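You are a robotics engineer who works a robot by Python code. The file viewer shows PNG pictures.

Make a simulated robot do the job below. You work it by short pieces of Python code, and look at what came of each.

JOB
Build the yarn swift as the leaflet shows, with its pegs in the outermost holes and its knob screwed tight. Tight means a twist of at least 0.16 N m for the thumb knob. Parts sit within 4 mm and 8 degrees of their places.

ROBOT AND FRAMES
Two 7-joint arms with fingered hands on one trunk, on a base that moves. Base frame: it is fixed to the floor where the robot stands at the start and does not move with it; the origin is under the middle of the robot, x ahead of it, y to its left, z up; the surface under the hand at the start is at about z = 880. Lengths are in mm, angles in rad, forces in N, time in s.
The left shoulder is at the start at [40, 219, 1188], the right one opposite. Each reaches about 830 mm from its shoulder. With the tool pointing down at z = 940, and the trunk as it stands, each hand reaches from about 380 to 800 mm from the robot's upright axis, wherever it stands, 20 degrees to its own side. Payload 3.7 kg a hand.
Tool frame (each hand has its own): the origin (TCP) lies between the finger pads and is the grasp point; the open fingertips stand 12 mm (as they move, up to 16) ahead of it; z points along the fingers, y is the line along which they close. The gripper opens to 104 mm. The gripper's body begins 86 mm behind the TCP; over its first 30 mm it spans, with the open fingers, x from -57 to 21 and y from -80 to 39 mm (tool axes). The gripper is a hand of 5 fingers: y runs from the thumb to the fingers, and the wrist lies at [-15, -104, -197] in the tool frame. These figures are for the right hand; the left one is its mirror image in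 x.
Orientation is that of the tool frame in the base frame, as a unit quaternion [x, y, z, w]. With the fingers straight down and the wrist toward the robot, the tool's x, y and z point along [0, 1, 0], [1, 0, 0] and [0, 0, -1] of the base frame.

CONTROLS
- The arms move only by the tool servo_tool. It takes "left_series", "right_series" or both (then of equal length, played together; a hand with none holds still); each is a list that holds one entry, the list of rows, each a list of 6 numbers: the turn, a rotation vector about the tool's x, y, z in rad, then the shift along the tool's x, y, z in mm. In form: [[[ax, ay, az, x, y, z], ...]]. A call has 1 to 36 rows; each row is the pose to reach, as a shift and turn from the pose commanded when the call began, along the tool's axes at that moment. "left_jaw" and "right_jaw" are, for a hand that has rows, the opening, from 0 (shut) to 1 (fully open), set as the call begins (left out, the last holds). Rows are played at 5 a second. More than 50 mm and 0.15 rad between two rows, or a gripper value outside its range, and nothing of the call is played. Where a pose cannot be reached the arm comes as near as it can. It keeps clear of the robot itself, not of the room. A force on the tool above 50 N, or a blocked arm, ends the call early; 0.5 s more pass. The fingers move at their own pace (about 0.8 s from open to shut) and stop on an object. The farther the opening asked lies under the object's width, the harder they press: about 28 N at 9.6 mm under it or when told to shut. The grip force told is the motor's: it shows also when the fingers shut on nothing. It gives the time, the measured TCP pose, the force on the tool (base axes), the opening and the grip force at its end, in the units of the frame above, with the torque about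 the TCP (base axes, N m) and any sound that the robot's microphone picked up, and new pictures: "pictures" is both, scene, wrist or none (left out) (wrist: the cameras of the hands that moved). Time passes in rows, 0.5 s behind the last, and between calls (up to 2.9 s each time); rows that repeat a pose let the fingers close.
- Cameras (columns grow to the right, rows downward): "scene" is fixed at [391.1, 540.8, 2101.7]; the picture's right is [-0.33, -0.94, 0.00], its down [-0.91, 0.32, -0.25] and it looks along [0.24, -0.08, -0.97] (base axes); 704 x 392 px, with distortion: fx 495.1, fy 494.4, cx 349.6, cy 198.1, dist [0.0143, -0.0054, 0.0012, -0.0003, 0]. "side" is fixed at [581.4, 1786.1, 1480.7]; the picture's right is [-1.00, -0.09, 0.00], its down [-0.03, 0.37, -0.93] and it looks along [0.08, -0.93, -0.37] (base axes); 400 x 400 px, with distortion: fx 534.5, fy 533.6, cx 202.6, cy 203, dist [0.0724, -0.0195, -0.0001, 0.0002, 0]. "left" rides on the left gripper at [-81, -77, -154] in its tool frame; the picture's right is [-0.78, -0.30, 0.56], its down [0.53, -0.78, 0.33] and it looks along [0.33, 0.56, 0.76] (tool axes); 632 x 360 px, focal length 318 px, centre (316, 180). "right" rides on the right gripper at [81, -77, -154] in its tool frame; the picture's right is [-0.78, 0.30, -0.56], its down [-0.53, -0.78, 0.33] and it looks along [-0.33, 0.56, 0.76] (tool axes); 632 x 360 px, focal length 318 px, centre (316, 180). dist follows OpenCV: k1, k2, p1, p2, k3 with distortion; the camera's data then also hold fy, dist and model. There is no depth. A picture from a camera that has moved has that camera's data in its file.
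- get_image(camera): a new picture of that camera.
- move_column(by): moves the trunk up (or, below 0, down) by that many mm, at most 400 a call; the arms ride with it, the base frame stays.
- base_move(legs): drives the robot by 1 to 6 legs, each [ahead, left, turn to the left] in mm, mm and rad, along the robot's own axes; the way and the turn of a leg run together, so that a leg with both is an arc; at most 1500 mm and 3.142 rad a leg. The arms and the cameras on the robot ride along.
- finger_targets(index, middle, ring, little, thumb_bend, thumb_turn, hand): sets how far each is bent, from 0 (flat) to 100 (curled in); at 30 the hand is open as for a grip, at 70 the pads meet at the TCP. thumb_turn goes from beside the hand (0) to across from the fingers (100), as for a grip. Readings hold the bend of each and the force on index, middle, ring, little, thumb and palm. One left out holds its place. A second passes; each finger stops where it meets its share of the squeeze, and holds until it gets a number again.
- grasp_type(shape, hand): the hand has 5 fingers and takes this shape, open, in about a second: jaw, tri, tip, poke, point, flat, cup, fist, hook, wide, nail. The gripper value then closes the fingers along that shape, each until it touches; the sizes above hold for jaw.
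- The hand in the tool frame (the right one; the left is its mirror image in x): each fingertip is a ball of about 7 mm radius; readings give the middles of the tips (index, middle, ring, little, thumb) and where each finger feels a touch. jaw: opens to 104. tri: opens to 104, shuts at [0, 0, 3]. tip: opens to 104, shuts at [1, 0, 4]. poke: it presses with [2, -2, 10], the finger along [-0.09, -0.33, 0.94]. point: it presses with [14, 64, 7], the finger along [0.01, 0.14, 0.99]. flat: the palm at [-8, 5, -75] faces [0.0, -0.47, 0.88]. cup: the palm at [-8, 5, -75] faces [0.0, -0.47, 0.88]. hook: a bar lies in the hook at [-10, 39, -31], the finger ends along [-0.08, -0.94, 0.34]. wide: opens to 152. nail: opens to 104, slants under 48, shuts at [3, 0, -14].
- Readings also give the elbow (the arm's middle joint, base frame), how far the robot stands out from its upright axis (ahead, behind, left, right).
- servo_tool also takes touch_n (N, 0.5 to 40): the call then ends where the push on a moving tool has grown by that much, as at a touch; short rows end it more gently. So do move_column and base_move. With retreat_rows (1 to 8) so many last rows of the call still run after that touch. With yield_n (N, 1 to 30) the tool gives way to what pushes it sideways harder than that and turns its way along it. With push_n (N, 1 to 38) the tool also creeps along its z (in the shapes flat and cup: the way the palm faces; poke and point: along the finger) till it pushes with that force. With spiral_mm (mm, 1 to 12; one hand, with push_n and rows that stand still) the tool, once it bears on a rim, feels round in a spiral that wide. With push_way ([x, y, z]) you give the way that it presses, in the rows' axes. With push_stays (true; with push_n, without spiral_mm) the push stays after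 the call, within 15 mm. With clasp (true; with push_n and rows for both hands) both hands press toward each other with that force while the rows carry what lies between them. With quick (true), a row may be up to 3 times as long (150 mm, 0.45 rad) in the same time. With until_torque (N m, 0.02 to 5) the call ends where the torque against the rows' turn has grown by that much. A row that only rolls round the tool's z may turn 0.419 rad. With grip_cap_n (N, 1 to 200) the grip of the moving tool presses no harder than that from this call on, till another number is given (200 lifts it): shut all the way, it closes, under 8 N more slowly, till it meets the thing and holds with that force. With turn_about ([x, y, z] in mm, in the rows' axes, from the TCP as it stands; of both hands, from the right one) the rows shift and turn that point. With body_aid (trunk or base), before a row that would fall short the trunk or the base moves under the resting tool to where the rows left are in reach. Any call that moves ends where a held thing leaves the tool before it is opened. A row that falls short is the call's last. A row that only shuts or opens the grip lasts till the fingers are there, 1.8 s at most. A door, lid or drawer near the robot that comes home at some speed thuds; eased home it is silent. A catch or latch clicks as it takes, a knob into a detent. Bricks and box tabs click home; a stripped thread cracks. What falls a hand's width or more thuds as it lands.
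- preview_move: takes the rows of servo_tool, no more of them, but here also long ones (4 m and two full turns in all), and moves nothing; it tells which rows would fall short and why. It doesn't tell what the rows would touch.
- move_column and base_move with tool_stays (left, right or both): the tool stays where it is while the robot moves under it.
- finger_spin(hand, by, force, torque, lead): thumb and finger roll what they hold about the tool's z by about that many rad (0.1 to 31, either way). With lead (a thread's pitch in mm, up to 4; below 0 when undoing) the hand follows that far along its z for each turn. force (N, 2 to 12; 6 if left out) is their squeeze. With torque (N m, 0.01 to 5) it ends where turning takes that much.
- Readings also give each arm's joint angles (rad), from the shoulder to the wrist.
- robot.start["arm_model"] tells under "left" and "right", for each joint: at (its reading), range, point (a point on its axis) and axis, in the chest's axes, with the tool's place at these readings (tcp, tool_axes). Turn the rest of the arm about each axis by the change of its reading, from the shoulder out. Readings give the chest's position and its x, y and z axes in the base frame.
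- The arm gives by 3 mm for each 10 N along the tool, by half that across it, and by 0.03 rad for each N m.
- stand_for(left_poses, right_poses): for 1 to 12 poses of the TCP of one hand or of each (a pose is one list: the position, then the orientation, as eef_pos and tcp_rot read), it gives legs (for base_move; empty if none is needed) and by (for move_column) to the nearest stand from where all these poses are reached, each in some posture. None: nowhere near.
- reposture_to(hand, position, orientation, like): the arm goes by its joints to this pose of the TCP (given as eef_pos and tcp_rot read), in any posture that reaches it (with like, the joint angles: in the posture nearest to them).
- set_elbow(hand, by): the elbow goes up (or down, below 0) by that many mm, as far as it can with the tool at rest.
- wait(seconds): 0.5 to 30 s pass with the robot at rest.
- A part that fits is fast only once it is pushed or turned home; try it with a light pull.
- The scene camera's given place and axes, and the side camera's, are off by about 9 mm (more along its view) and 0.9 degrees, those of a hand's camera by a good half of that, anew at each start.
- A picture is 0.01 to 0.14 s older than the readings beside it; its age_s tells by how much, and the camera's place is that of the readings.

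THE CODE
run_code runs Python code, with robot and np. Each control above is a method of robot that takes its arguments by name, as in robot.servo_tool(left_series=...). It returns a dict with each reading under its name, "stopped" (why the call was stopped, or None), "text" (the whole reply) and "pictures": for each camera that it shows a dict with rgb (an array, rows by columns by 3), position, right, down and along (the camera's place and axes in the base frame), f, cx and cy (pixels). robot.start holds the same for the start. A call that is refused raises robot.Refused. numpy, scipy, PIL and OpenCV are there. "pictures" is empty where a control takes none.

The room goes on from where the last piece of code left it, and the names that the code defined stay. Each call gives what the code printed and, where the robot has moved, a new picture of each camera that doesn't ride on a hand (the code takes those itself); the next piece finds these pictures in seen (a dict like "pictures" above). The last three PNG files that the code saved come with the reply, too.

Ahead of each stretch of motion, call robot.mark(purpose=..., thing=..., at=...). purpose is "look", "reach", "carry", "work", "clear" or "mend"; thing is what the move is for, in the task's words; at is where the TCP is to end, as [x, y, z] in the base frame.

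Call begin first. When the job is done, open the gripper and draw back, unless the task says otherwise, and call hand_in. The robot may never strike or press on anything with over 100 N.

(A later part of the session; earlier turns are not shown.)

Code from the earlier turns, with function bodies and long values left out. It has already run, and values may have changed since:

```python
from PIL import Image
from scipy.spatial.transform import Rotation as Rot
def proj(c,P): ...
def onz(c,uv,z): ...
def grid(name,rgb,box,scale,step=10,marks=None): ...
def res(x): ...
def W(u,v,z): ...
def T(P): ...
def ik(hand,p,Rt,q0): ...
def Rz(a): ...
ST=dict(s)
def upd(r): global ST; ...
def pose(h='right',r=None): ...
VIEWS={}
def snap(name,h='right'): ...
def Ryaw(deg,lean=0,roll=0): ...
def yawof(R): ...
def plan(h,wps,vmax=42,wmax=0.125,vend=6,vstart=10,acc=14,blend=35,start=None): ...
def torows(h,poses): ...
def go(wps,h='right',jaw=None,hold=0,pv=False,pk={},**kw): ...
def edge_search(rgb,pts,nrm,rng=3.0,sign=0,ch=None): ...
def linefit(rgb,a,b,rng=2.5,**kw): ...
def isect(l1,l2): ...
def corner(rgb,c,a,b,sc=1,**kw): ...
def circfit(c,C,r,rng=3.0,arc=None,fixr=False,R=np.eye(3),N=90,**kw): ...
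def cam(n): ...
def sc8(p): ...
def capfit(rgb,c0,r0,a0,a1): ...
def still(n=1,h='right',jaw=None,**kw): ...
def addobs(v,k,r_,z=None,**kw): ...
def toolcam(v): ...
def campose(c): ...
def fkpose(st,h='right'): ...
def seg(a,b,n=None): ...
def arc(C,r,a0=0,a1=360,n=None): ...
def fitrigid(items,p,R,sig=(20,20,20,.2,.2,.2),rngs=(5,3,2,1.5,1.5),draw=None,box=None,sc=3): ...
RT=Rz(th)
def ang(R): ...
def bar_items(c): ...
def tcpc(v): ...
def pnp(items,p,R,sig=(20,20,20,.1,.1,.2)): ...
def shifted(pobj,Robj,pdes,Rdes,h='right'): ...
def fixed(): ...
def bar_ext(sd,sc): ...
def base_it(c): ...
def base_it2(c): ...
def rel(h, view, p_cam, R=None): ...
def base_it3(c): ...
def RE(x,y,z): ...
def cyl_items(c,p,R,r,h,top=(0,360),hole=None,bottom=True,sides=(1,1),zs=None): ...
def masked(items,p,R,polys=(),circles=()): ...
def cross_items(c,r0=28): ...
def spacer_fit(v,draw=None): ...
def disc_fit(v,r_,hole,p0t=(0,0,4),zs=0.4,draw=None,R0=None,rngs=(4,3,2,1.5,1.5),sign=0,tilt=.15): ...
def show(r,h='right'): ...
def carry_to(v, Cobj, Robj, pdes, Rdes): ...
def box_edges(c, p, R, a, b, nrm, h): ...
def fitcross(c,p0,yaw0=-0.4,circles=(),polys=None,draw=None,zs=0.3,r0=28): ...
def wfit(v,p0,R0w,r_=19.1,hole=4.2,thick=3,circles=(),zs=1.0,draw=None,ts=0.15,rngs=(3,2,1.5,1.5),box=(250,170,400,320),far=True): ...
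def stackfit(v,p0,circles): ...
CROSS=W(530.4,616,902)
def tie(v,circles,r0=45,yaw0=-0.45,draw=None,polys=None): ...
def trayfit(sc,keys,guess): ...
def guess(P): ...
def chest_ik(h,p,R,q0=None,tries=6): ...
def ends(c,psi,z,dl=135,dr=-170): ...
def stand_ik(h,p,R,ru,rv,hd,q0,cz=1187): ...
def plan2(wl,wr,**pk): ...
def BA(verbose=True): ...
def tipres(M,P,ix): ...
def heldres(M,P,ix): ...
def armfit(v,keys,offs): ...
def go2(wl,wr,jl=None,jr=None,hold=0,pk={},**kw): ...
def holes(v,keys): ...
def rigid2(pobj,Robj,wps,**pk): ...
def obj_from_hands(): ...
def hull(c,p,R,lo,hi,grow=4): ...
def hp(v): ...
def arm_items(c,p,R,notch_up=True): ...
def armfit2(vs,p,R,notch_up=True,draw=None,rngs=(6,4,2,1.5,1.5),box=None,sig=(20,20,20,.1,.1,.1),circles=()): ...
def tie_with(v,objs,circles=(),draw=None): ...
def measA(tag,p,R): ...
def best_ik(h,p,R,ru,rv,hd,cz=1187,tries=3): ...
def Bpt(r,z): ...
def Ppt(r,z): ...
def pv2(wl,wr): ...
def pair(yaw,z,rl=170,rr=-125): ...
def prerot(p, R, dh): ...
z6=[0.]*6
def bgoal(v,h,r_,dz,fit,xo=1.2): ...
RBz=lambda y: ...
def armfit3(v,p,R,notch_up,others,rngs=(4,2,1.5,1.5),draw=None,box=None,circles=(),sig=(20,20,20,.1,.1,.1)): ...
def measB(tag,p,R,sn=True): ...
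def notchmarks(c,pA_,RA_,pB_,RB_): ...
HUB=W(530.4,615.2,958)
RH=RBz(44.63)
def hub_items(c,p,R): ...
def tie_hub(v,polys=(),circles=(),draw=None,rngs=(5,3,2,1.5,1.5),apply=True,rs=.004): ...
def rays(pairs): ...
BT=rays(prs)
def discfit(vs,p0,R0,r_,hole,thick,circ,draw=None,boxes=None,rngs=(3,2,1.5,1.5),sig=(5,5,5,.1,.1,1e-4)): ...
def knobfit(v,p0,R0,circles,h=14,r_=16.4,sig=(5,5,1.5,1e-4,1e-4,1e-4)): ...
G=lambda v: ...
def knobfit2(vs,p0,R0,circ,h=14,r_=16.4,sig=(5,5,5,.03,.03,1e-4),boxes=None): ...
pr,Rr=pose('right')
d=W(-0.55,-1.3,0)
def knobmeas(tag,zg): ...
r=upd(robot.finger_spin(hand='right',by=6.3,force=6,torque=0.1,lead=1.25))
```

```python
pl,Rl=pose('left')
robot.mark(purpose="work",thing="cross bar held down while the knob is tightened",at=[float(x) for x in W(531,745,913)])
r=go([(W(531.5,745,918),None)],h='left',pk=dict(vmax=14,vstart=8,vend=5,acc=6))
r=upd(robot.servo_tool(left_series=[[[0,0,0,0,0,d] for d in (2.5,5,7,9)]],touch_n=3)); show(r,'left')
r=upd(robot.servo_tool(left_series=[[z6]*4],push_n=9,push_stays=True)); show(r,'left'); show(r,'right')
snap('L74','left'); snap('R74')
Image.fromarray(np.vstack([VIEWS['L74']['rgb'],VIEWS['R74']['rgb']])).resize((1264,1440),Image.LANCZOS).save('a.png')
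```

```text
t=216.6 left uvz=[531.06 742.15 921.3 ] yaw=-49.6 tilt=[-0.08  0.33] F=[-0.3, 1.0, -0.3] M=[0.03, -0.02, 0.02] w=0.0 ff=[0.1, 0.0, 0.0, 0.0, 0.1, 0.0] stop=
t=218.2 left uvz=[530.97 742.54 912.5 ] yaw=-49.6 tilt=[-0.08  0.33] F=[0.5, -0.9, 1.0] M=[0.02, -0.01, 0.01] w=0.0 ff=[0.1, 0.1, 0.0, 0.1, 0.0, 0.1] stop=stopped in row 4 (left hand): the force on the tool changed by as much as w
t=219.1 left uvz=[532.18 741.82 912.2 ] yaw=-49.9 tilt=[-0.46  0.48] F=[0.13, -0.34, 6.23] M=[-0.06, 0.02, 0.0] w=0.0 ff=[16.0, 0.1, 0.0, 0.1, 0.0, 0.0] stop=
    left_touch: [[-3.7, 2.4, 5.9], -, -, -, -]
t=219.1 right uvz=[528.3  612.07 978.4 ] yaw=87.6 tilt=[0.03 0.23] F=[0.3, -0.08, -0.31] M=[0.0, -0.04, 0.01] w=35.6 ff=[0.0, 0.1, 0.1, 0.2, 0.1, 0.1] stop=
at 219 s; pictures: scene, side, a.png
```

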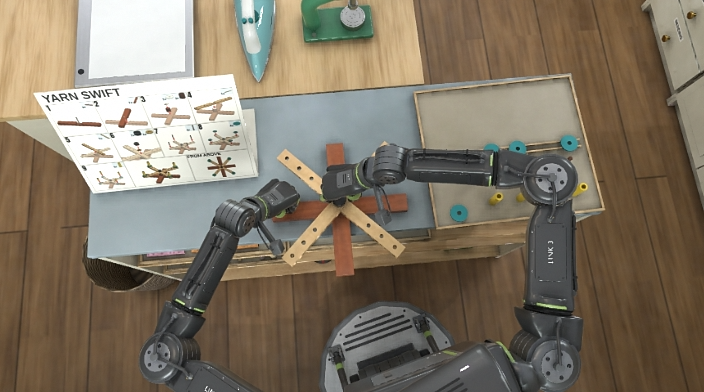

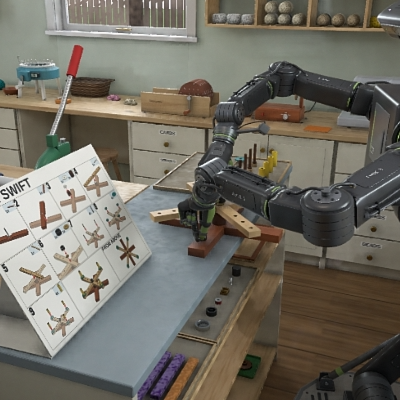

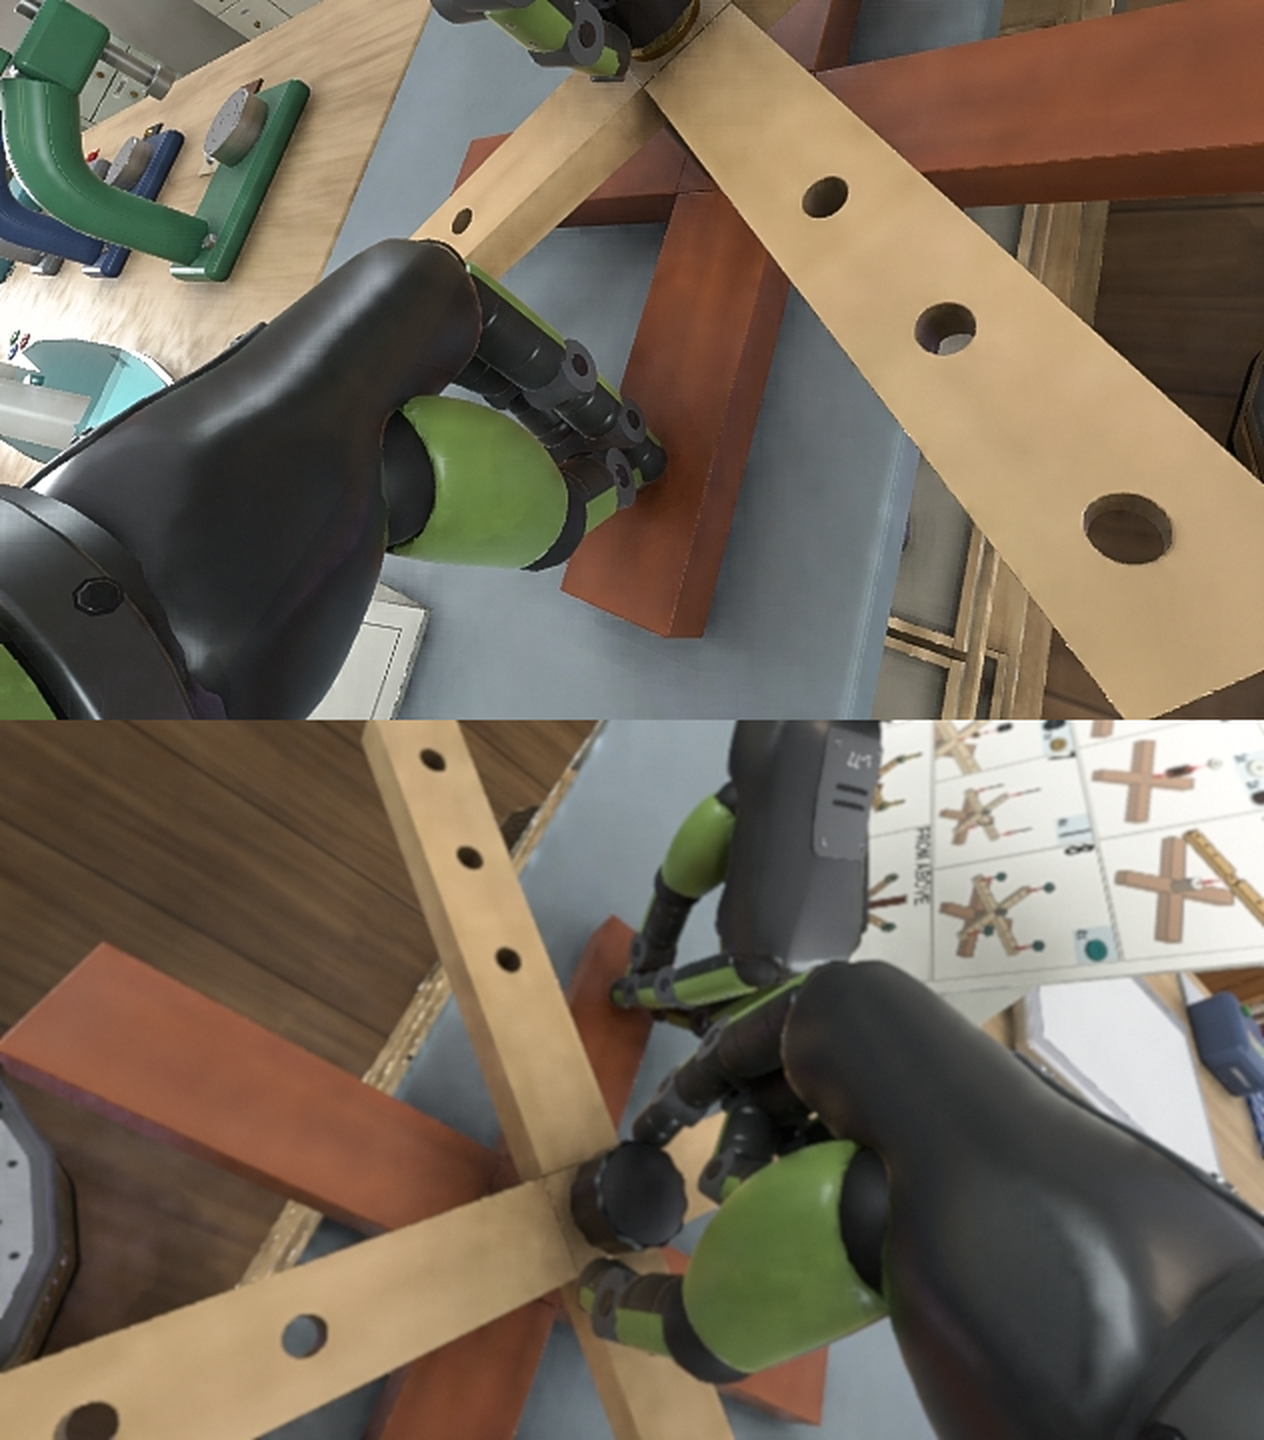

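```python
robot.mark(purpose="work",thing="thumb knob screwed tight",at=[float(x) for x in pose('right')[0]-[0,0,5]])
r=upd(robot.finger_spin(hand='right',by=21,force=8,torque=0.24,lead=1.4)); show(r); show(r,'left'); print(ST['right_fingertips']); print(r['text'])
snap('L75','left'); snap('R75')
Image.fromarray(np.vstack([VIEWS['L75']['rgb'],VIEWS['R75']['rgb']])).resize((1264,1440),Image.LANCZOS).save('a.png')
grid('b.png',G('L75'),(280,0,380,60),10,10)
```

```text
t=280.7 right uvz=[529.27 612.73 972.5 ] yaw=87.6 tilt=[0.03 0.23] F=[0.35, 1.99, 0.01] M=[0.0, 0.0, -0.01] w=32.7 ff=[0.1, 0.1, 0.1, 0.0, 0.1, 0.0] stop=
    fingers rolled: 20.979 | strokes: 30
t=280.7 left uvz=[532.59 741.4  911.9 ] yaw=-49.9 tilt=[-0.57  0.46] F=[-1.29, -1.08, 8.91] M=[-0.04, 0.02, -0.05] w=0.0 ff=[15.9, 0.0, 0.1, 0.1, 0.0, 0.0] stop=
    left_touch: [[-4.0, 1.7, 6.4], -, -, -, -] | fingers rolled: 20.979 | strokes: 30
[[7.2, 24.8, 5.0], [-8.3, -3.0, -51.0], [-24.7, -5.9, -58.5], [-35.7, -7.3, -64.6], [-8.5, -24.3, 3.3]]
clock: 280.7
left_eef_pos: [698.7, 587.5, 911.9]
left_tcp_rot: [0.975, 0.224, 0.005, 0.004]
left_contact_force: [0.6, -1.7, 8.8]
left_mean force: [-1.29, -1.08, 8.91]
left_still pressing with: 9
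left_moment: [-0.04, 0.02, -0.05]
left_width: 0.0
left_finger_force: 11.9
left_shape: tri
left_bend: [72.0, 73.0, 100.0, 100.0, 74.0, 100.0]
left_finger forces: [15.9, 0.0, 0.1, 0.1, 0.0, 0.0]
left_fingertips: [[-7.4, -1.3, 2.3], [9.9, 0.1, 1.4], [25.7, -3.6, -66.4], [35.8, -6.1, -69.6], [-0.3, 1.4, -0.9]]
left_touch: [[-4.0, 1.7, 6.4], -, -, -, -]
left_joint angles: [1.229, 0.792, -1.307, 1.607, 1.569, -0.977, -0.407]
left_elbow: [441.8, 881.5, 1112.0]
right_eef_pos: [663.8, 463.6, 972.5]
right_tcp_rot: [0.145, 0.989, 0.0, -0.002]
right_contact_force: [0.3, 0.1, -0.1]
right_mean force: [0.35, 1.99, 0.01]
right_moment: [0.0, 0.0, -0.01]
right_width: 32.7
right_finger_force: 0.0
right_shape: tip
right_bend: [55.0, 95.0, 97.0, 99.0, 60.0, 100.0]
right_finger forces: [0.1, 0.1, 0.1, 0.0, 0.1, 0.0]
right_fingertips: [[7.2, 24.8, 5.0], [-8.3, -3.0, -51.0], [-24.7, -5.9, -58.5], [-35.7, -7.3, -64.6], [-8.5, -24.3, 3.3]]
right_joint angles: [1.761, 0.45, -1.869, 1.618, 1.883, -0.717, -0.237]
right_elbow: [505.4, 110.9, 1230.9]
trunk travel left (down, up): [-420.0, 52.0]
robot x, y, heading: [178.0, 443.3, -0.008]
stands out: [588.0, 330.0, 505.0, 411.0]
chest position: [178.5, 451.6, 1182.2]
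chest axes: [[1.0, -0.0033, -0.002], [0.0033, 1.0, -0.0002], [0.002, 0.0002, 1.0]]
fingers rolled: 20.979
strokes: 30
at 281 s; pictures: scene, side, a.png, b.png
```

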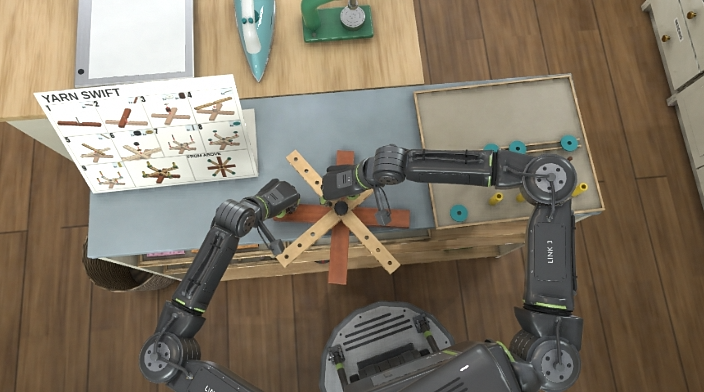

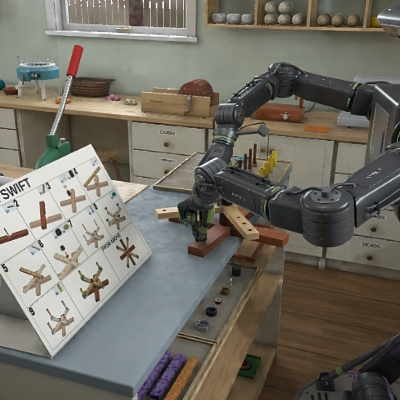

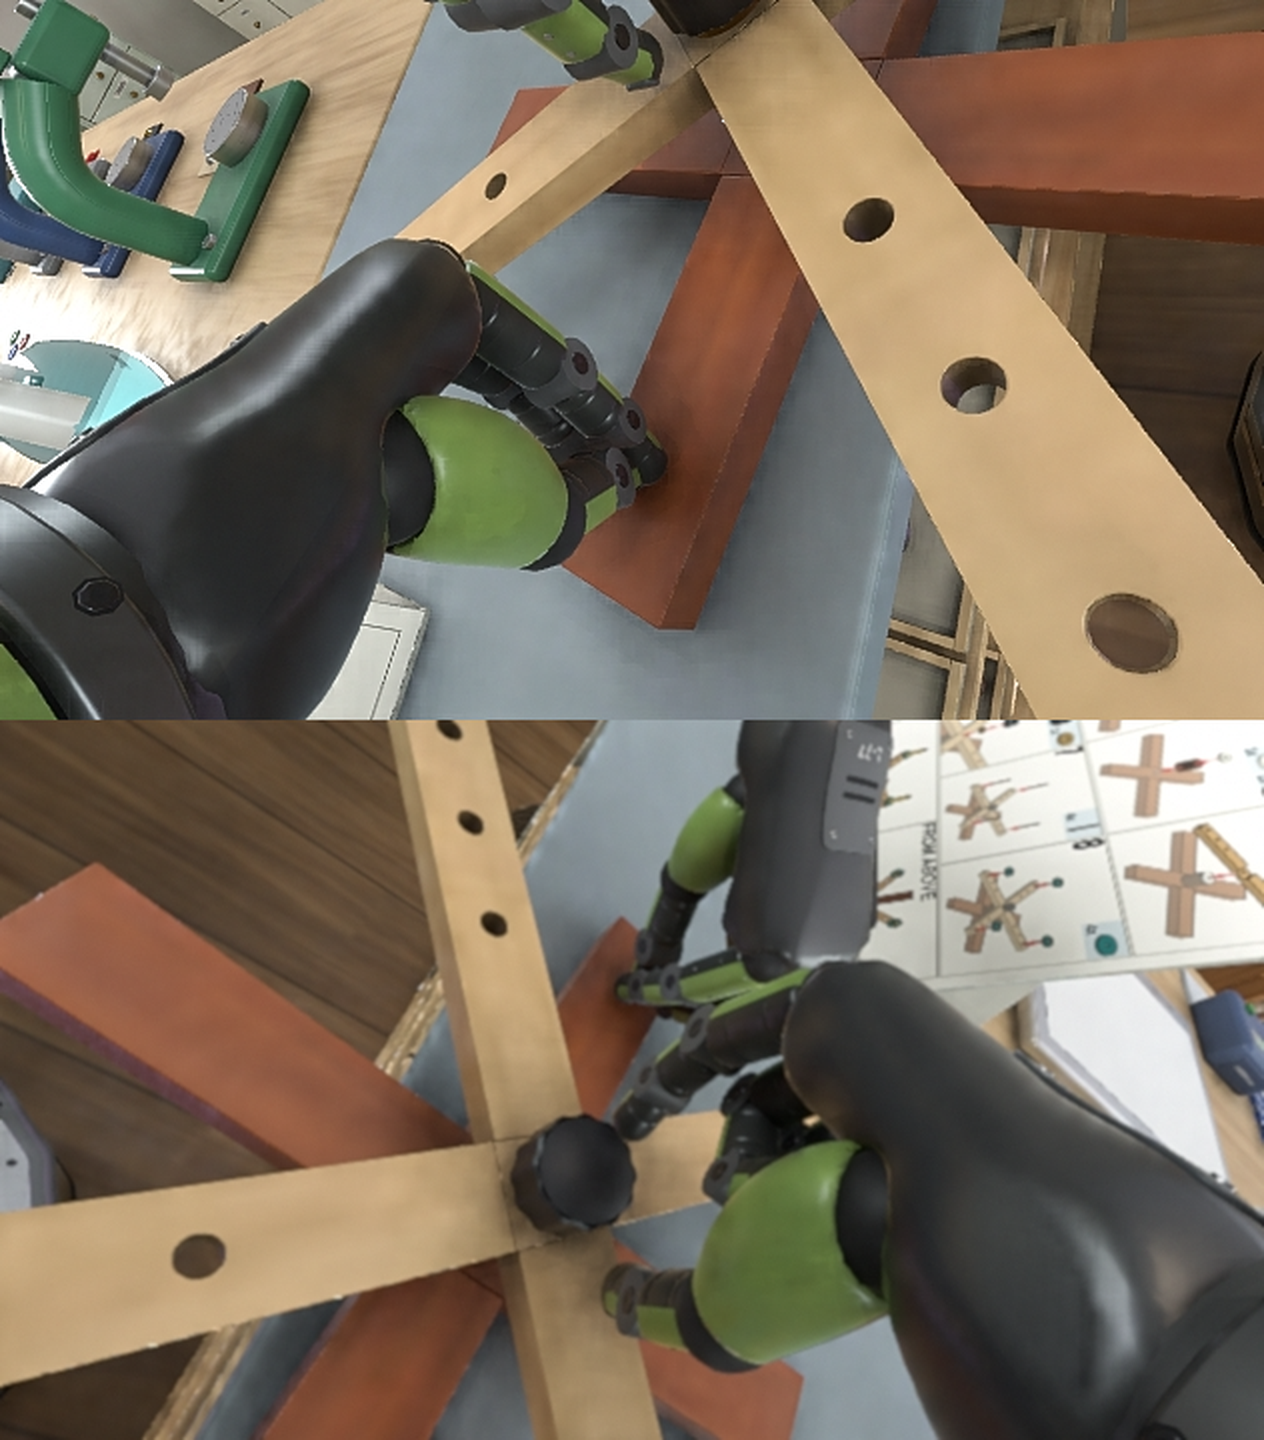

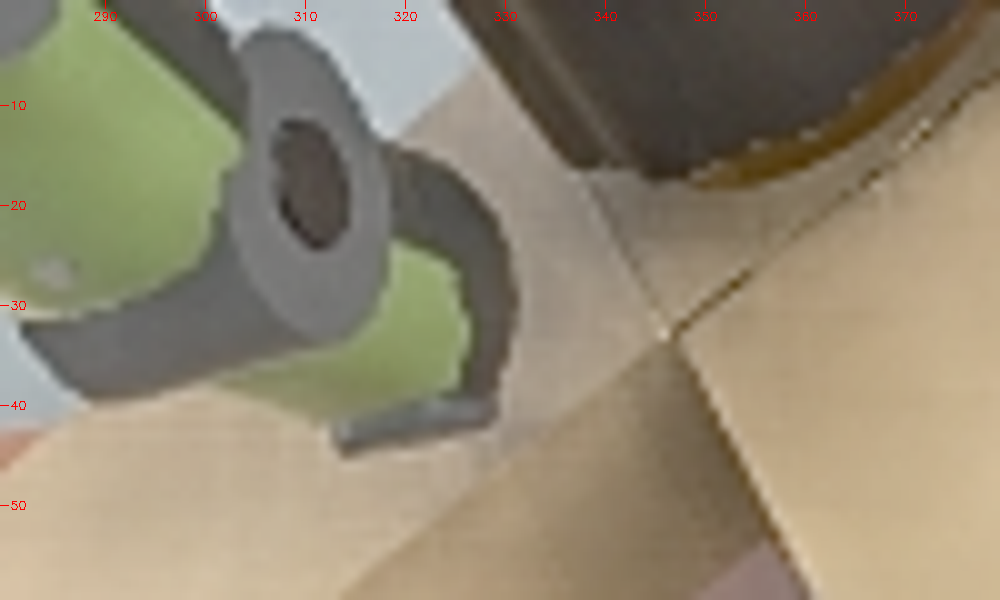

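```python
HUB0,RH0,CROSS0,BT0=HUB.copy(),RH.copy(),CROSS.copy(),BT.copy()
def hubfit(v,p0,R0,polys=(),circles=(),rngs=(8,5,3,2,1.5,1.5),draw=None,rs=.004):
    c=cam(v); its=masked(hub_items(c,p0,R0),p0,R0,[hp(v)]+list(polys),circles)
    p,R,sdv,er=fitrigid(its,p0,R0,sig=(10,10,10,rs,rs,.1),rngs=rngs,draw=draw,box=(0,0,632,360),sc=2)
    print(v,'hub',T(p),ang(R),sdv[:3],er); return p,R
c=cam('R75')
hs=[onz(c,q,958) for q in [(247,102),(235,51),(99,268)]]
print([T(h) for h in hs])
LP=[[(305,0),(470,0),(470,150),(305,150)]]
d=hs[1]-hs[0]; y0=np.degrees(np.arctan2(T(d)[1],T(d)[0]))-90; print(y0)
Rn=RBz(y0); pn=hs[0]-Rn@[0,90,0]
ph,Rh=hubfit('R75',pn,Rn,polys=LP,circles=[(288,228,36),(312,285,35)],draw='a.png')
ph74,Rh74=hubfit('R74',HUB0,RH0,polys=LP,circles=[(312,238,40),(312,285,35)])
pl75,Rl75=hubfit('L75',ph,Rh,polys=[[(200,0),(385,0),(385,30),(330,55),(240,45)]],draw='b.png')
pl74,Rl74=hubfit('L74',HUB0,RH0,polys=[[(200,0),(365,0),(365,30),(330,55),(240,45)]])
```

```text
[array([456.08, 683.55, 958.  ]), array([432.27, 715.7 , 958.  ]), array([436.5 , 558.31, 958.  ])]
36.51069223452647
R75 hub [509.02 611.71 957.32] [ 0.04 -0.09 36.22] [0.04 0.05 0.11] [0.04, -0.08, 0.08, -0.3, -0.28, -0.22, 0.13, -0.09, 0.16, 0.2, -0.08, 0.12, 0.25]
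R74 hub [529.09 613.82 958.22] [-0.04 -0.12 44.59] [0.03 0.04 0.1 ] [0.07, -0.14, 0.06, -0.28, -0.3, -0.3, 0.21, -0.22, 0.21, 0.23, 0.2, -0.11, 0.25]
L75 hub [508.96 610.58 955.49] [-0.22  0.09 36.15] [0.04 0.03 0.12] [-0.06, 0.09, 0.11, 0.21, 0.12, -0.04, 0.02, 0.36, -0.08]
L74 hub [529.   613.41 955.52] [-0.21  0.02 44.54] [0.04 0.03 0.09] [-0.06, 0.06, -0.21, 0.03, 0.16, 0.06, -0.09, -0.04, 0.01, 0.32, 0.16]
at 281 s; pictures: a.png, b.png
```

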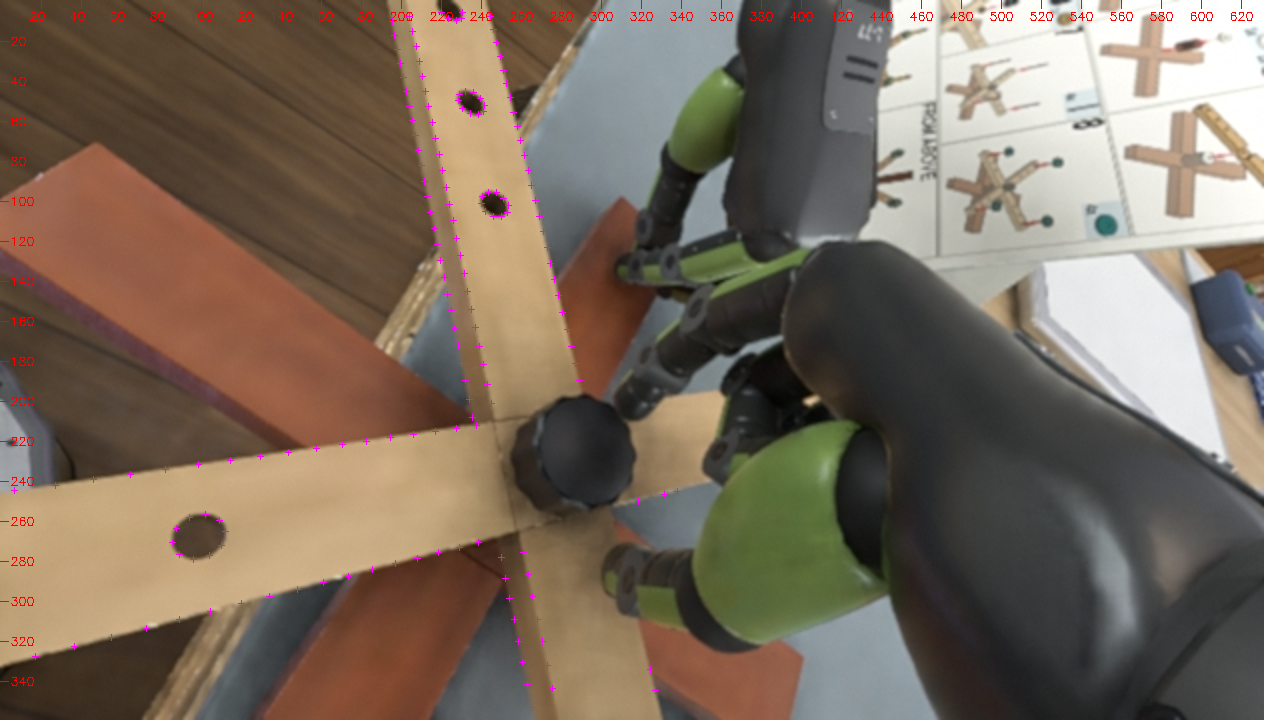

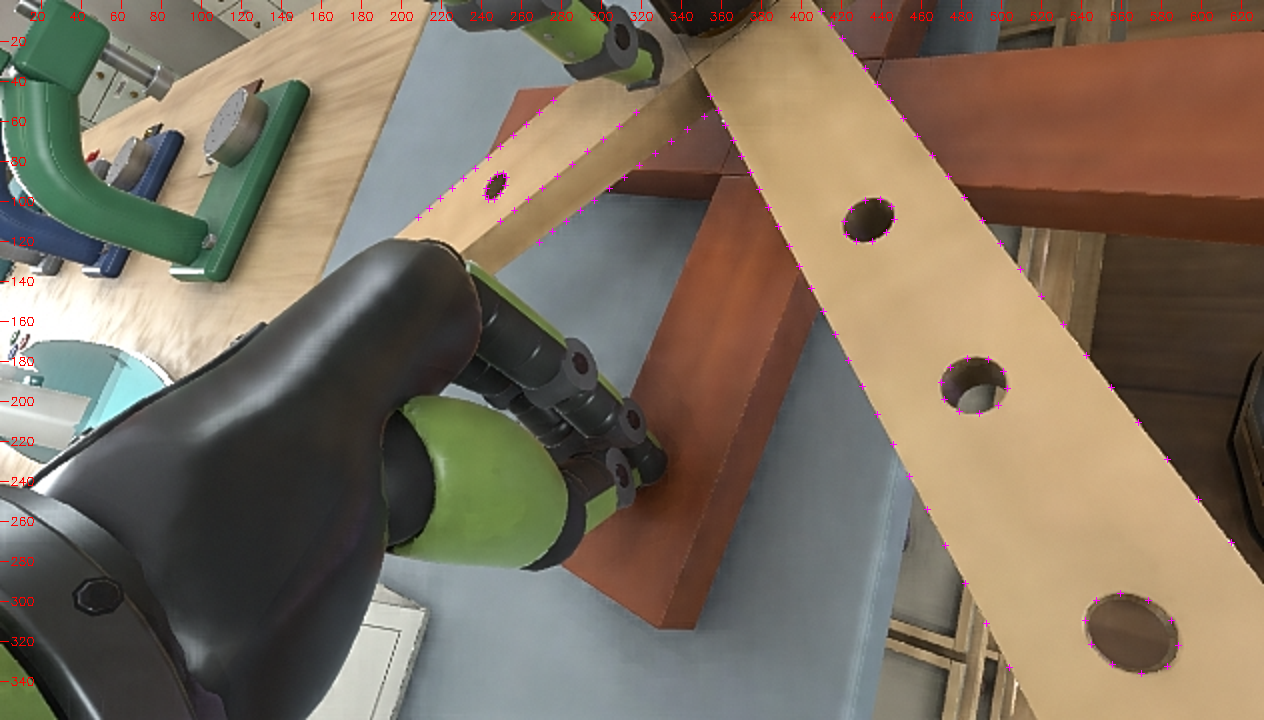

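```python
HUB=HUB0+W(-20.05,-2.45,0); RH=RBz(36.25)
VIEWS['R75']['position']=VIEWS['R75']['position']+(HUB-ph); VIEWS['L75']['position']=VIEWS['L75']['position']+(HUB-pl75)
def armpolys(c): return [hull(c,HUB,RH,(-18,-192,-17),(18,192,1)),hull(c,HUB,RH@Rz(np.pi/2),(-18,-192,-17),(18,192,1))]
for v,lp in (('R75',LP),('L75',[])):
    c=cam(v); pc,Rc=fitcross(c,HUB*[1,1,0]+[0,0,902]+W(0,0.7,0),-8.8,polys=[hp(v)]+armpolys(c)+lp,zs=1,r0=40)
BT=HUB*[1,1,0]+[0,0,972.9]+W(0.05,0.7,0)
pk_,Rk=knobfit2(['R75','L75'],np.r_[BT[:2],978],np.eye(3),{'R75':[(316,199,13)],'L75':[]},sig=(1,1,5,.005,.005,1e-4),boxes=[(240,180,340,280),(300,0,400,50)])
print(T(tcpc('R75')[0]))
```

```text
cross [510.7  614.2  901.04] [-0.02 -0.01 -8.59] [0.08 0.11 0.18] [0.18, -0.35, 0.26, -0.06, -0.2, 0.09, -0.12, 0.06]
cross [511.38 611.73 900.78] [-0.01 -0.03 -8.66] [0.09 0.17 0.2 ] [0.47, 0.13, -0.28, 1.05, -0.18, 0.03, 0.03, 0.04, 0.17, -0.17, -0.1]
[510.32 613.53 976.94] [ 0.01 -0.05 14.25] [0.08 0.07 0.13 0.28 0.28] [0.27, 0.21, 0.37, 0.23, 0.14, 0.17] bottom [510.33 613.53 960.94]
[529.47 615.33 974.13]
at 281 s; pictures: a.png, b.png
```

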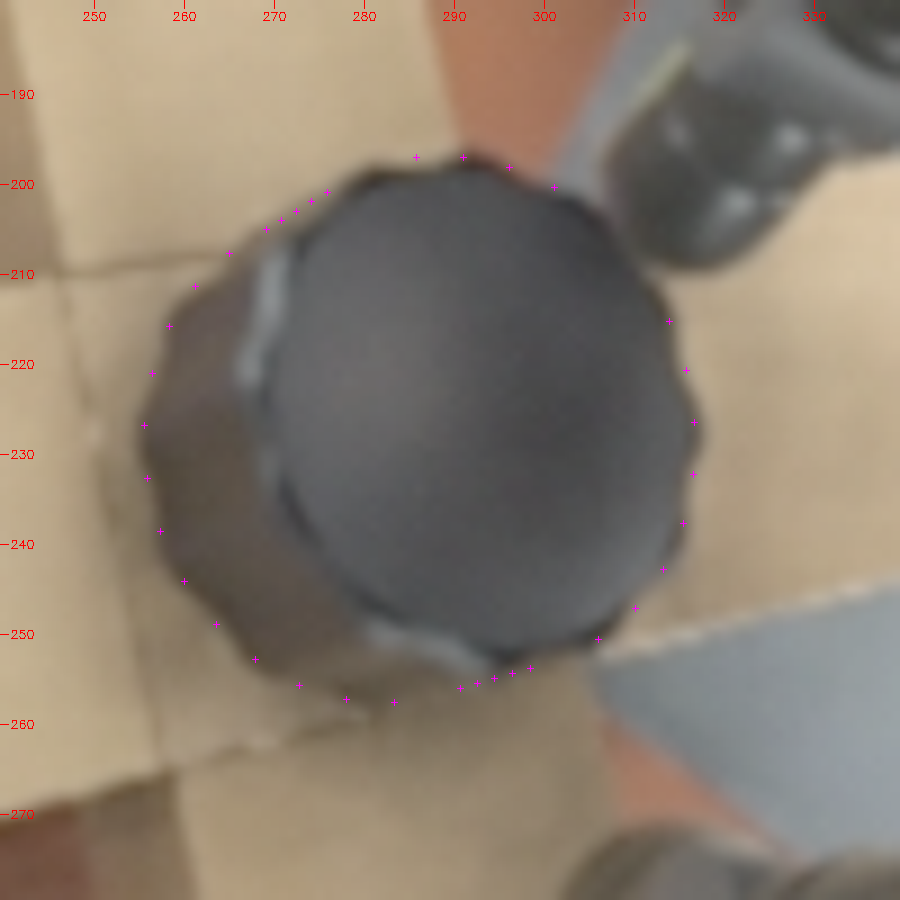

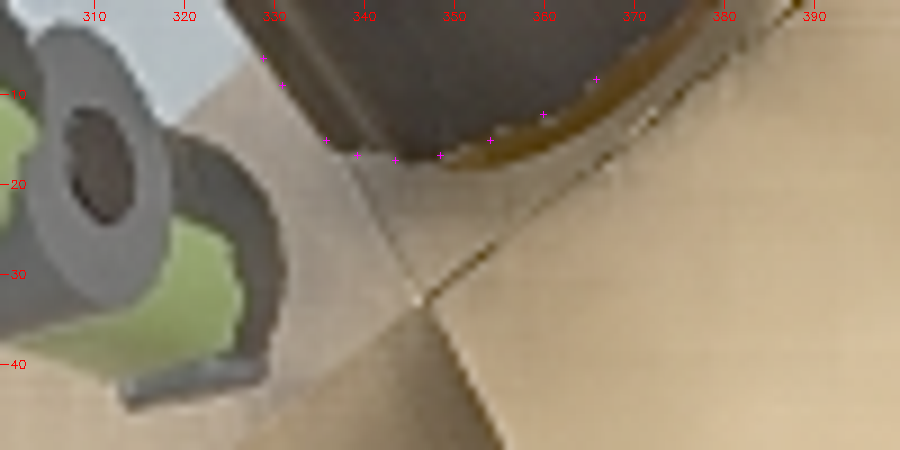

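```python
tcv,Rv=tcpc('R75'); kt=Rv.T@(pk_-tcv); print(kt)
robot.mark(purpose="mend",thing="swift slid back to its place by the knob",at=[float(x) for x in W(530,610,972.5)])
dx,dy=kt[0]-0.3,kt[1]+0.2
rows=[z6]+[[0,0,0,dx*f,dy*min(1,2*f),0] for f in (0.2,0.5,0.8,1)]
r=upd(robot.servo_tool(right_series=[rows],right_jaw=0.45,touch_n=3)); show(r); print(ST['right_fingertips']); show(r,'left')
snap('R76'); tie_hub('R76',polys=LP,circles=[(312,238,40),(312,285,35)])
tcv,Rv=tcpc('R76'); print(Rv.T@(pk_-tcv))
Image.fromarray(VIEWS['R76']['rgb']).resize((1264,720),Image.LANCZOS).save('a.png')
```

```text
[19.07 -2.61 -2.78]
t=283.2 right uvz=[509.82 612.12 972.1 ] yaw=87.6 tilt=[0.03 0.23] F=[0.2, 0.1, -0.3] M=[-0.01, -0.01, 0.01] w=44.1 ff=[0.0, 0.0, 0.0, 0.0, 0.0, 0.0] stop=
[[0.7, 30.1, 5.2], [-9.2, -2.8, -47.4], [-24.8, -6.4, -55.4], [-36.1, -8.1, -62.6], [0.5, -30.8, 3.5]]
t=283.2 left uvz=[532.57 741.5  911.9 ] yaw=-49.9 tilt=[-0.57  0.46] F=[0.8, -1.1, 8.1] M=[-0.05, 0.0, 0.02] w=0.0 ff=[15.8, 0.0, 0.0, 0.0, 0.1, 0.1] stop=
    left_touch: [[-3.6, 1.5, 6.1], -, -, -, -]
R76 hub [509.73 611.87 959.86] [ 0.03 -0.06 36.29] [0.03 0.04 0.09] [0.06, -0.14, 0.13, -0.35, -0.34, -0.27, 0.17, -0.12, 0.4, 0.18, 0.24, -0.11, 0.29]
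[-0.09 -1.48 -4.06]
at 283 s; pictures: scene, side, a.png
```

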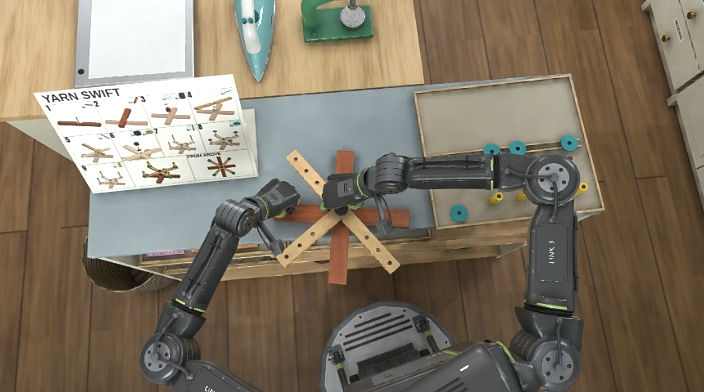

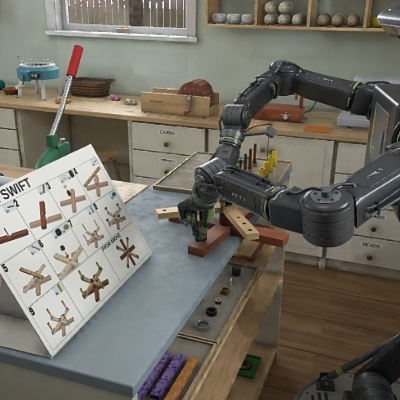

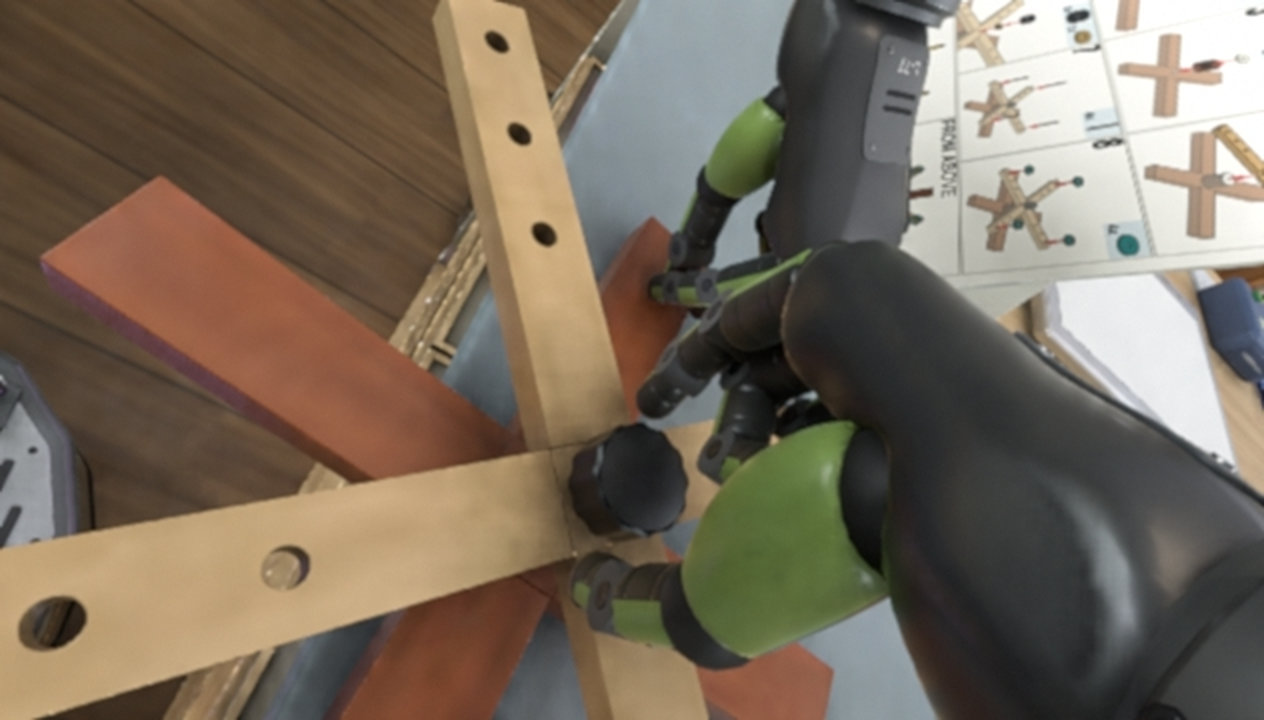

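```python
r=upd(robot.servo_tool(right_series=[[[0,0,0,0,-0.6,-0.5]]*2],right_jaw=0,grip_cap_n=22)); show(r); print(ST['right_fingertips']); show(r,'left')
assert 24<r['right_width']<34
pr,Rr=pose('right'); piv=pr+(W(531,740,0)-HUB*[1,1,0]); 
ps=[]
for f in (0.1,0.25,0.45,0.65,0.82,0.94,1,1):
    A=Rz(np.radians(8.8*f)); ps.append((piv+A@(pr-piv),A@Rr))
print(T(ps[-1][0]))
r=upd(robot.servo_tool(right_series=[torows('right',ps)],touch_n=12)); show(r); show(r,'left'); print(ST['right_fingertips'])
snap('R77'); snap('L77','left')
ph,Rh=hubfit('R77',W(529.5,610.5,958),RBz(45),polys=LP,circles=[(312,238,40),(312,285,35)])
pl77,Rl77=hubfit('L77',W(529.5,610.5,956),RBz(45),polys=[[(200,0),(365,0),(365,30),(330,55),(240,45)]])
Image.fromarray(np.vstack([VIEWS['L77']['rgb'],VIEWS['R77']['rgb']])).resize((1264,1440),Image.LANCZOS).save('a.png')
```

```text
t=284.9 right uvz=[512.63 612.83 972.8 ] yaw=87.1 tilt=[-0.11  0.02] F=[4.7, -0.6, 0.8] M=[0.05, -0.06, -0.27] w=28.1 ff=[22.6, 0.0, 0.1, 0.0, 20.1, 0.0] stop=
    right_touch: [[6.4, 16.4, 3.5], -, -, -, [1.8, -18.1, 2.1]]
[[5.2, 20.4, 3.6], [-9.3, -2.8, -54.7], [-24.4, -6.7, -62.8], [-36.5, -7.6, -68.0], [2.2, -21.6, 3.4]]
t=284.9 left uvz=[532.43 740.43 912.9 ] yaw=-49.9 tilt=[-0.41  0.26] F=[-2.6, -1.4, 8.6] M=[-0.07, 0.05, 0.01] w=0.0 ff=[16.8, 0.0, 0.0, 0.1, 0.0, 0.0] stop=
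    left_touch: [[-4.1, 0.7, 5.8], -, -, -, -]
[532.34 611.17 972.8 ]
t=286.9 right uvz=[528.5  610.47 972.  ] yaw=96.3 tilt=[ 0.11 -0.01] F=[0.8, 1.0, 0.3] M=[0.02, -0.03, 0.0] w=0.1 ff=[0.0, 0.0, 0.0, 0.1, 0.0, 0.0] stop=stopped in row 8 (right hand): the held thing left the tool; the commanded 
t=286.9 left uvz=[531.45 742.25 909.8 ] yaw=-49.7 tilt=[-0.41  0.26] F=[-0.2, -1.1, 7.1] M=[-0.03, 0.04, -0.02] w=0.0 ff=[10.7, 0.0, 0.0, 0.0, 0.1, 0.0] stop=stopped in row 8 (right hand): the held thing left the tool; the commanded 
    left_touch: [[-2.5, -0.8, 2.8], -, -, -, -]
[[1.2, 6.6, 3.8], [-8.3, -3.5, -47.6], [-25.3, -7.7, -55.2], [-36.0, -8.4, -61.8], [0.7, -6.9, 3.2]]
R77 hub [529.97 610.45 956.56] [-0.43  0.22 44.26] [0.05 0.08 0.16] [-0.49, -0.23, -0.36, 0.38, -0.1, 0.29, 0.25, 0.04, -0.72, 0.05, -0.56, -0.04, -0.04]
L77 hub [530.14 609.48 951.24] [ 0.37 -0.08 45.33] [0.07 0.05 0.19] [-0.04, -0.05, -0.03, 0.22, 0.21, 0.09, 0.21, -0.23, -0.8, 0.1]
at 287 s; pictures: scene, side, a.png
```

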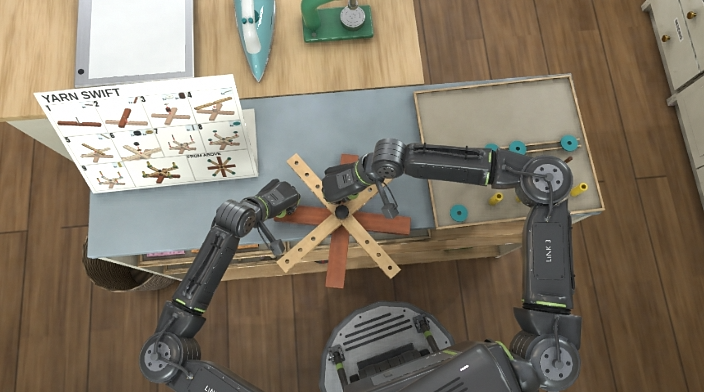

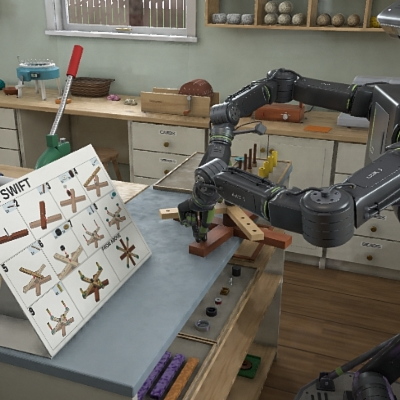

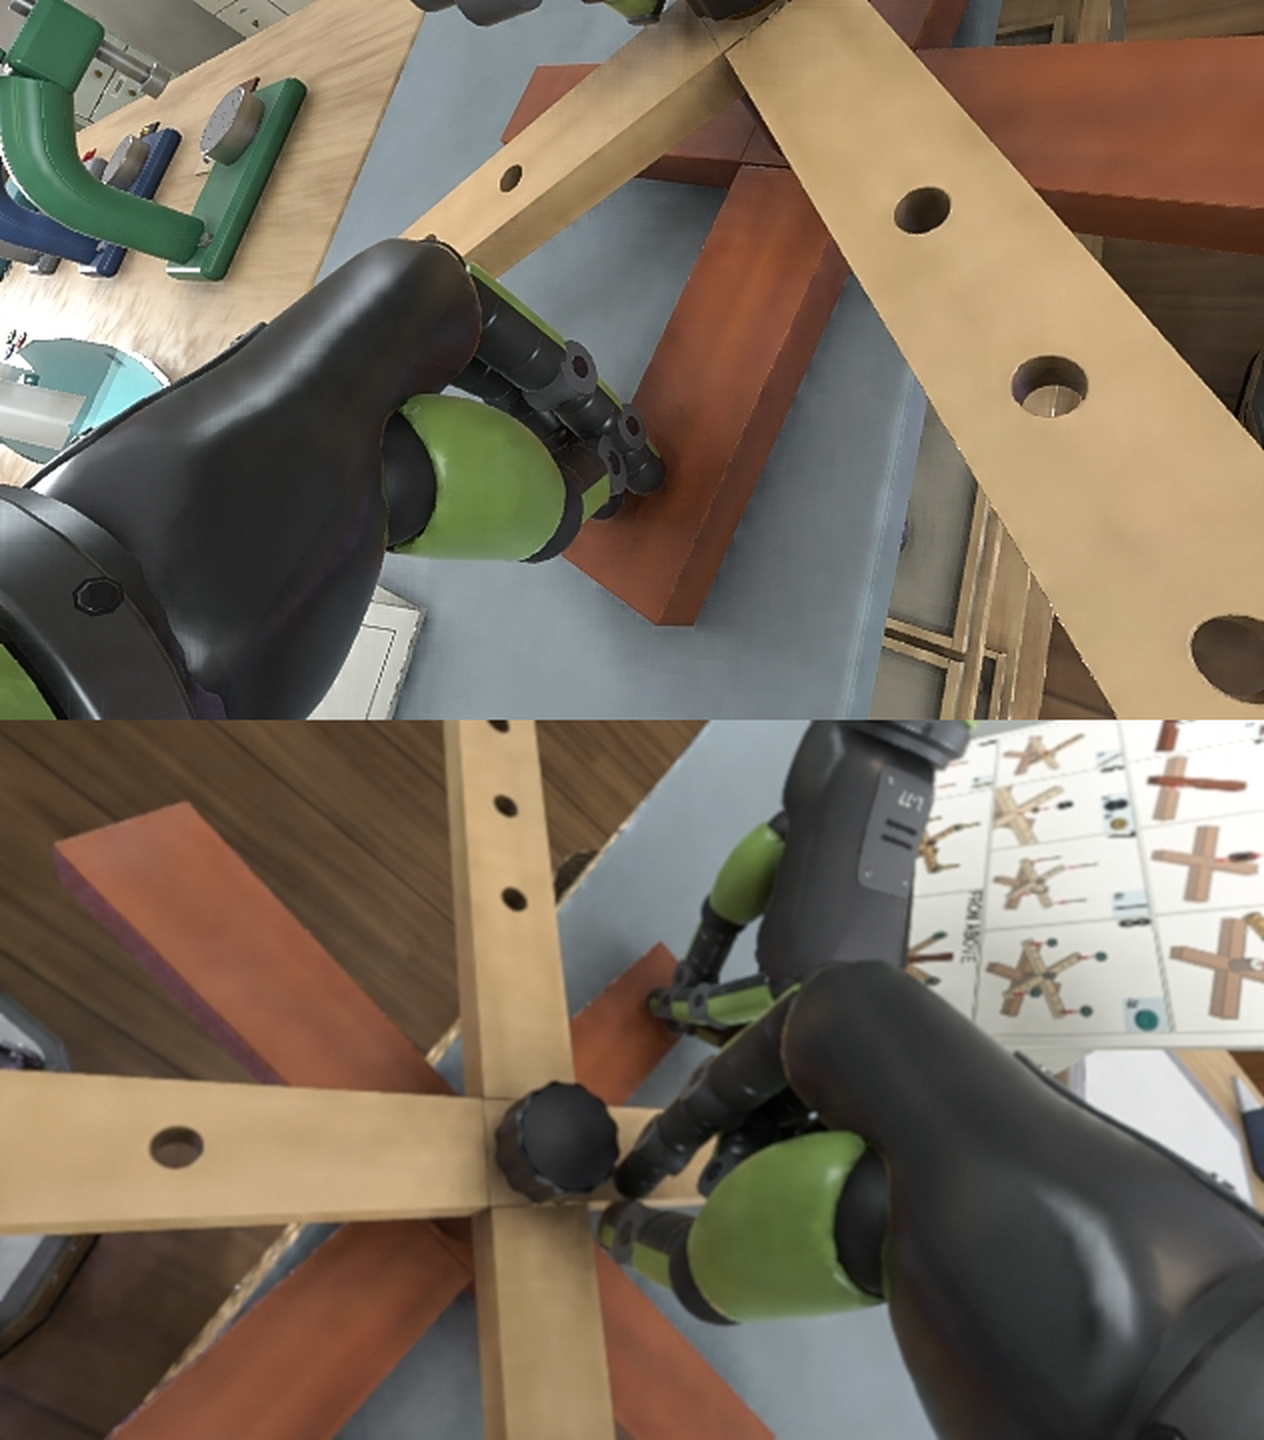

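```python
print([l for l in ST['text'].split('\n') if 'press' in l or 'sound' in l], ST['left_fingertips'])
c=cam('R77')
hs=[onz(c,q,958) for q in [(257,89.5),(252.5,42.5),(88,213.5)]]
print([T(h) for h in hs])
d=hs[1]-hs[0]; y0=np.degrees(np.arctan2(T(d)[1],T(d)[0]))-90; print(y0)
Rn=RBz(y0); pn=hs[0]-Rn@[0,90,0]
ph,Rh=hubfit('R77',pn,Rn,polys=[[(322,0),(490,0),(490,170),(322,170)]],circles=[(280,210,36),(325,235,25),(312,265,25)],draw='a.png')
pl77,Rl77=hubfit('L77',ph,Rh,polys=[[(200,0),(385,0),(385,15),(200,15)]])
HUB=ph+W(1.0,1.2,0); HUB[2]=958; RH=Rh@Rot.from_rotvec([*(-Rot.from_matrix(RT.T@Rh).as_rotvec()[:2]*0),0]).as_matrix(); RH=RBz(ang(Rh)[2])
VIEWS['R77']['position']=VIEWS['R77']['position']+(HUB-ph)
c=cam('R77'); pc,Rc=fitcross(c,HUB*[1,1,0]+[0,0,902]+W(0,0.7,0),ang(Rh)[2]-45,polys=[hp('R77')]+armpolys(c)+LP,zs=1,r0=40)
BT=HUB*[1,1,0]+[0,0,972.9]+W(0.05,0.7,0)
pk_,Rk=knobfit2(['R77'],np.r_[BT[:2],977],np.eye(3),{'R77':[(318,228,13)]},sig=(.3,.3,5,.005,.005,1e-4))
tcv,Rv=tcpc('R77'); print(T(tcv),Rv.T@(pk_-tcv))
```

```text
['left_still pressing with: 9'] [[-5.8, -4.3, 1.1], [10.0, -4.7, 0.4], [25.7, -3.6, -66.4], [36.9, -4.5, -69.6], [0.3, 7.4, -1.8]]
[array([445.57, 683.67, 958.  ]), array([421.46, 715.99, 958.  ]), array([426.28, 558.47, 958.  ])]
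36.721719266783
R77 hub [498.61 611.86 957.97] [-0.22  0.08 36.37] [0.04 0.07 0.12] [0.15, -0.21, 0.0, -0.25, -0.26, -0.6, -0.04, -0.08, 0.15, 0.08, -0.19, 0.08]
L77 hub [498.7  610.08 956.95] [-0.2  -0.48 36.55] [0.04 0.04 0.1 ] [-0.04, 0.1, 0.04, 0.22, -0.25, -0.11, 0.11, 0.66, -0.12]
cross [499.01 613.85 900.15] [ 0.   -0.01 -9.62] [0.06 0.16 0.2 ] [0.09, 1.09, -0.11, -1.28, -0.84, 0.52, -0.45, -0.44, 0.24]
[500.49 613.08 976.65] [-0.03 -0.07 14.25] [0.14 0.18 0.37 0.28 0.28] [0.11, 0.21, -0.0, -0.02] bottom [500.51 613.08 960.65]
[528.61 612.26 973.92] [27.87  3.82 -2.77]
at 287 s; pictures: a.png
```

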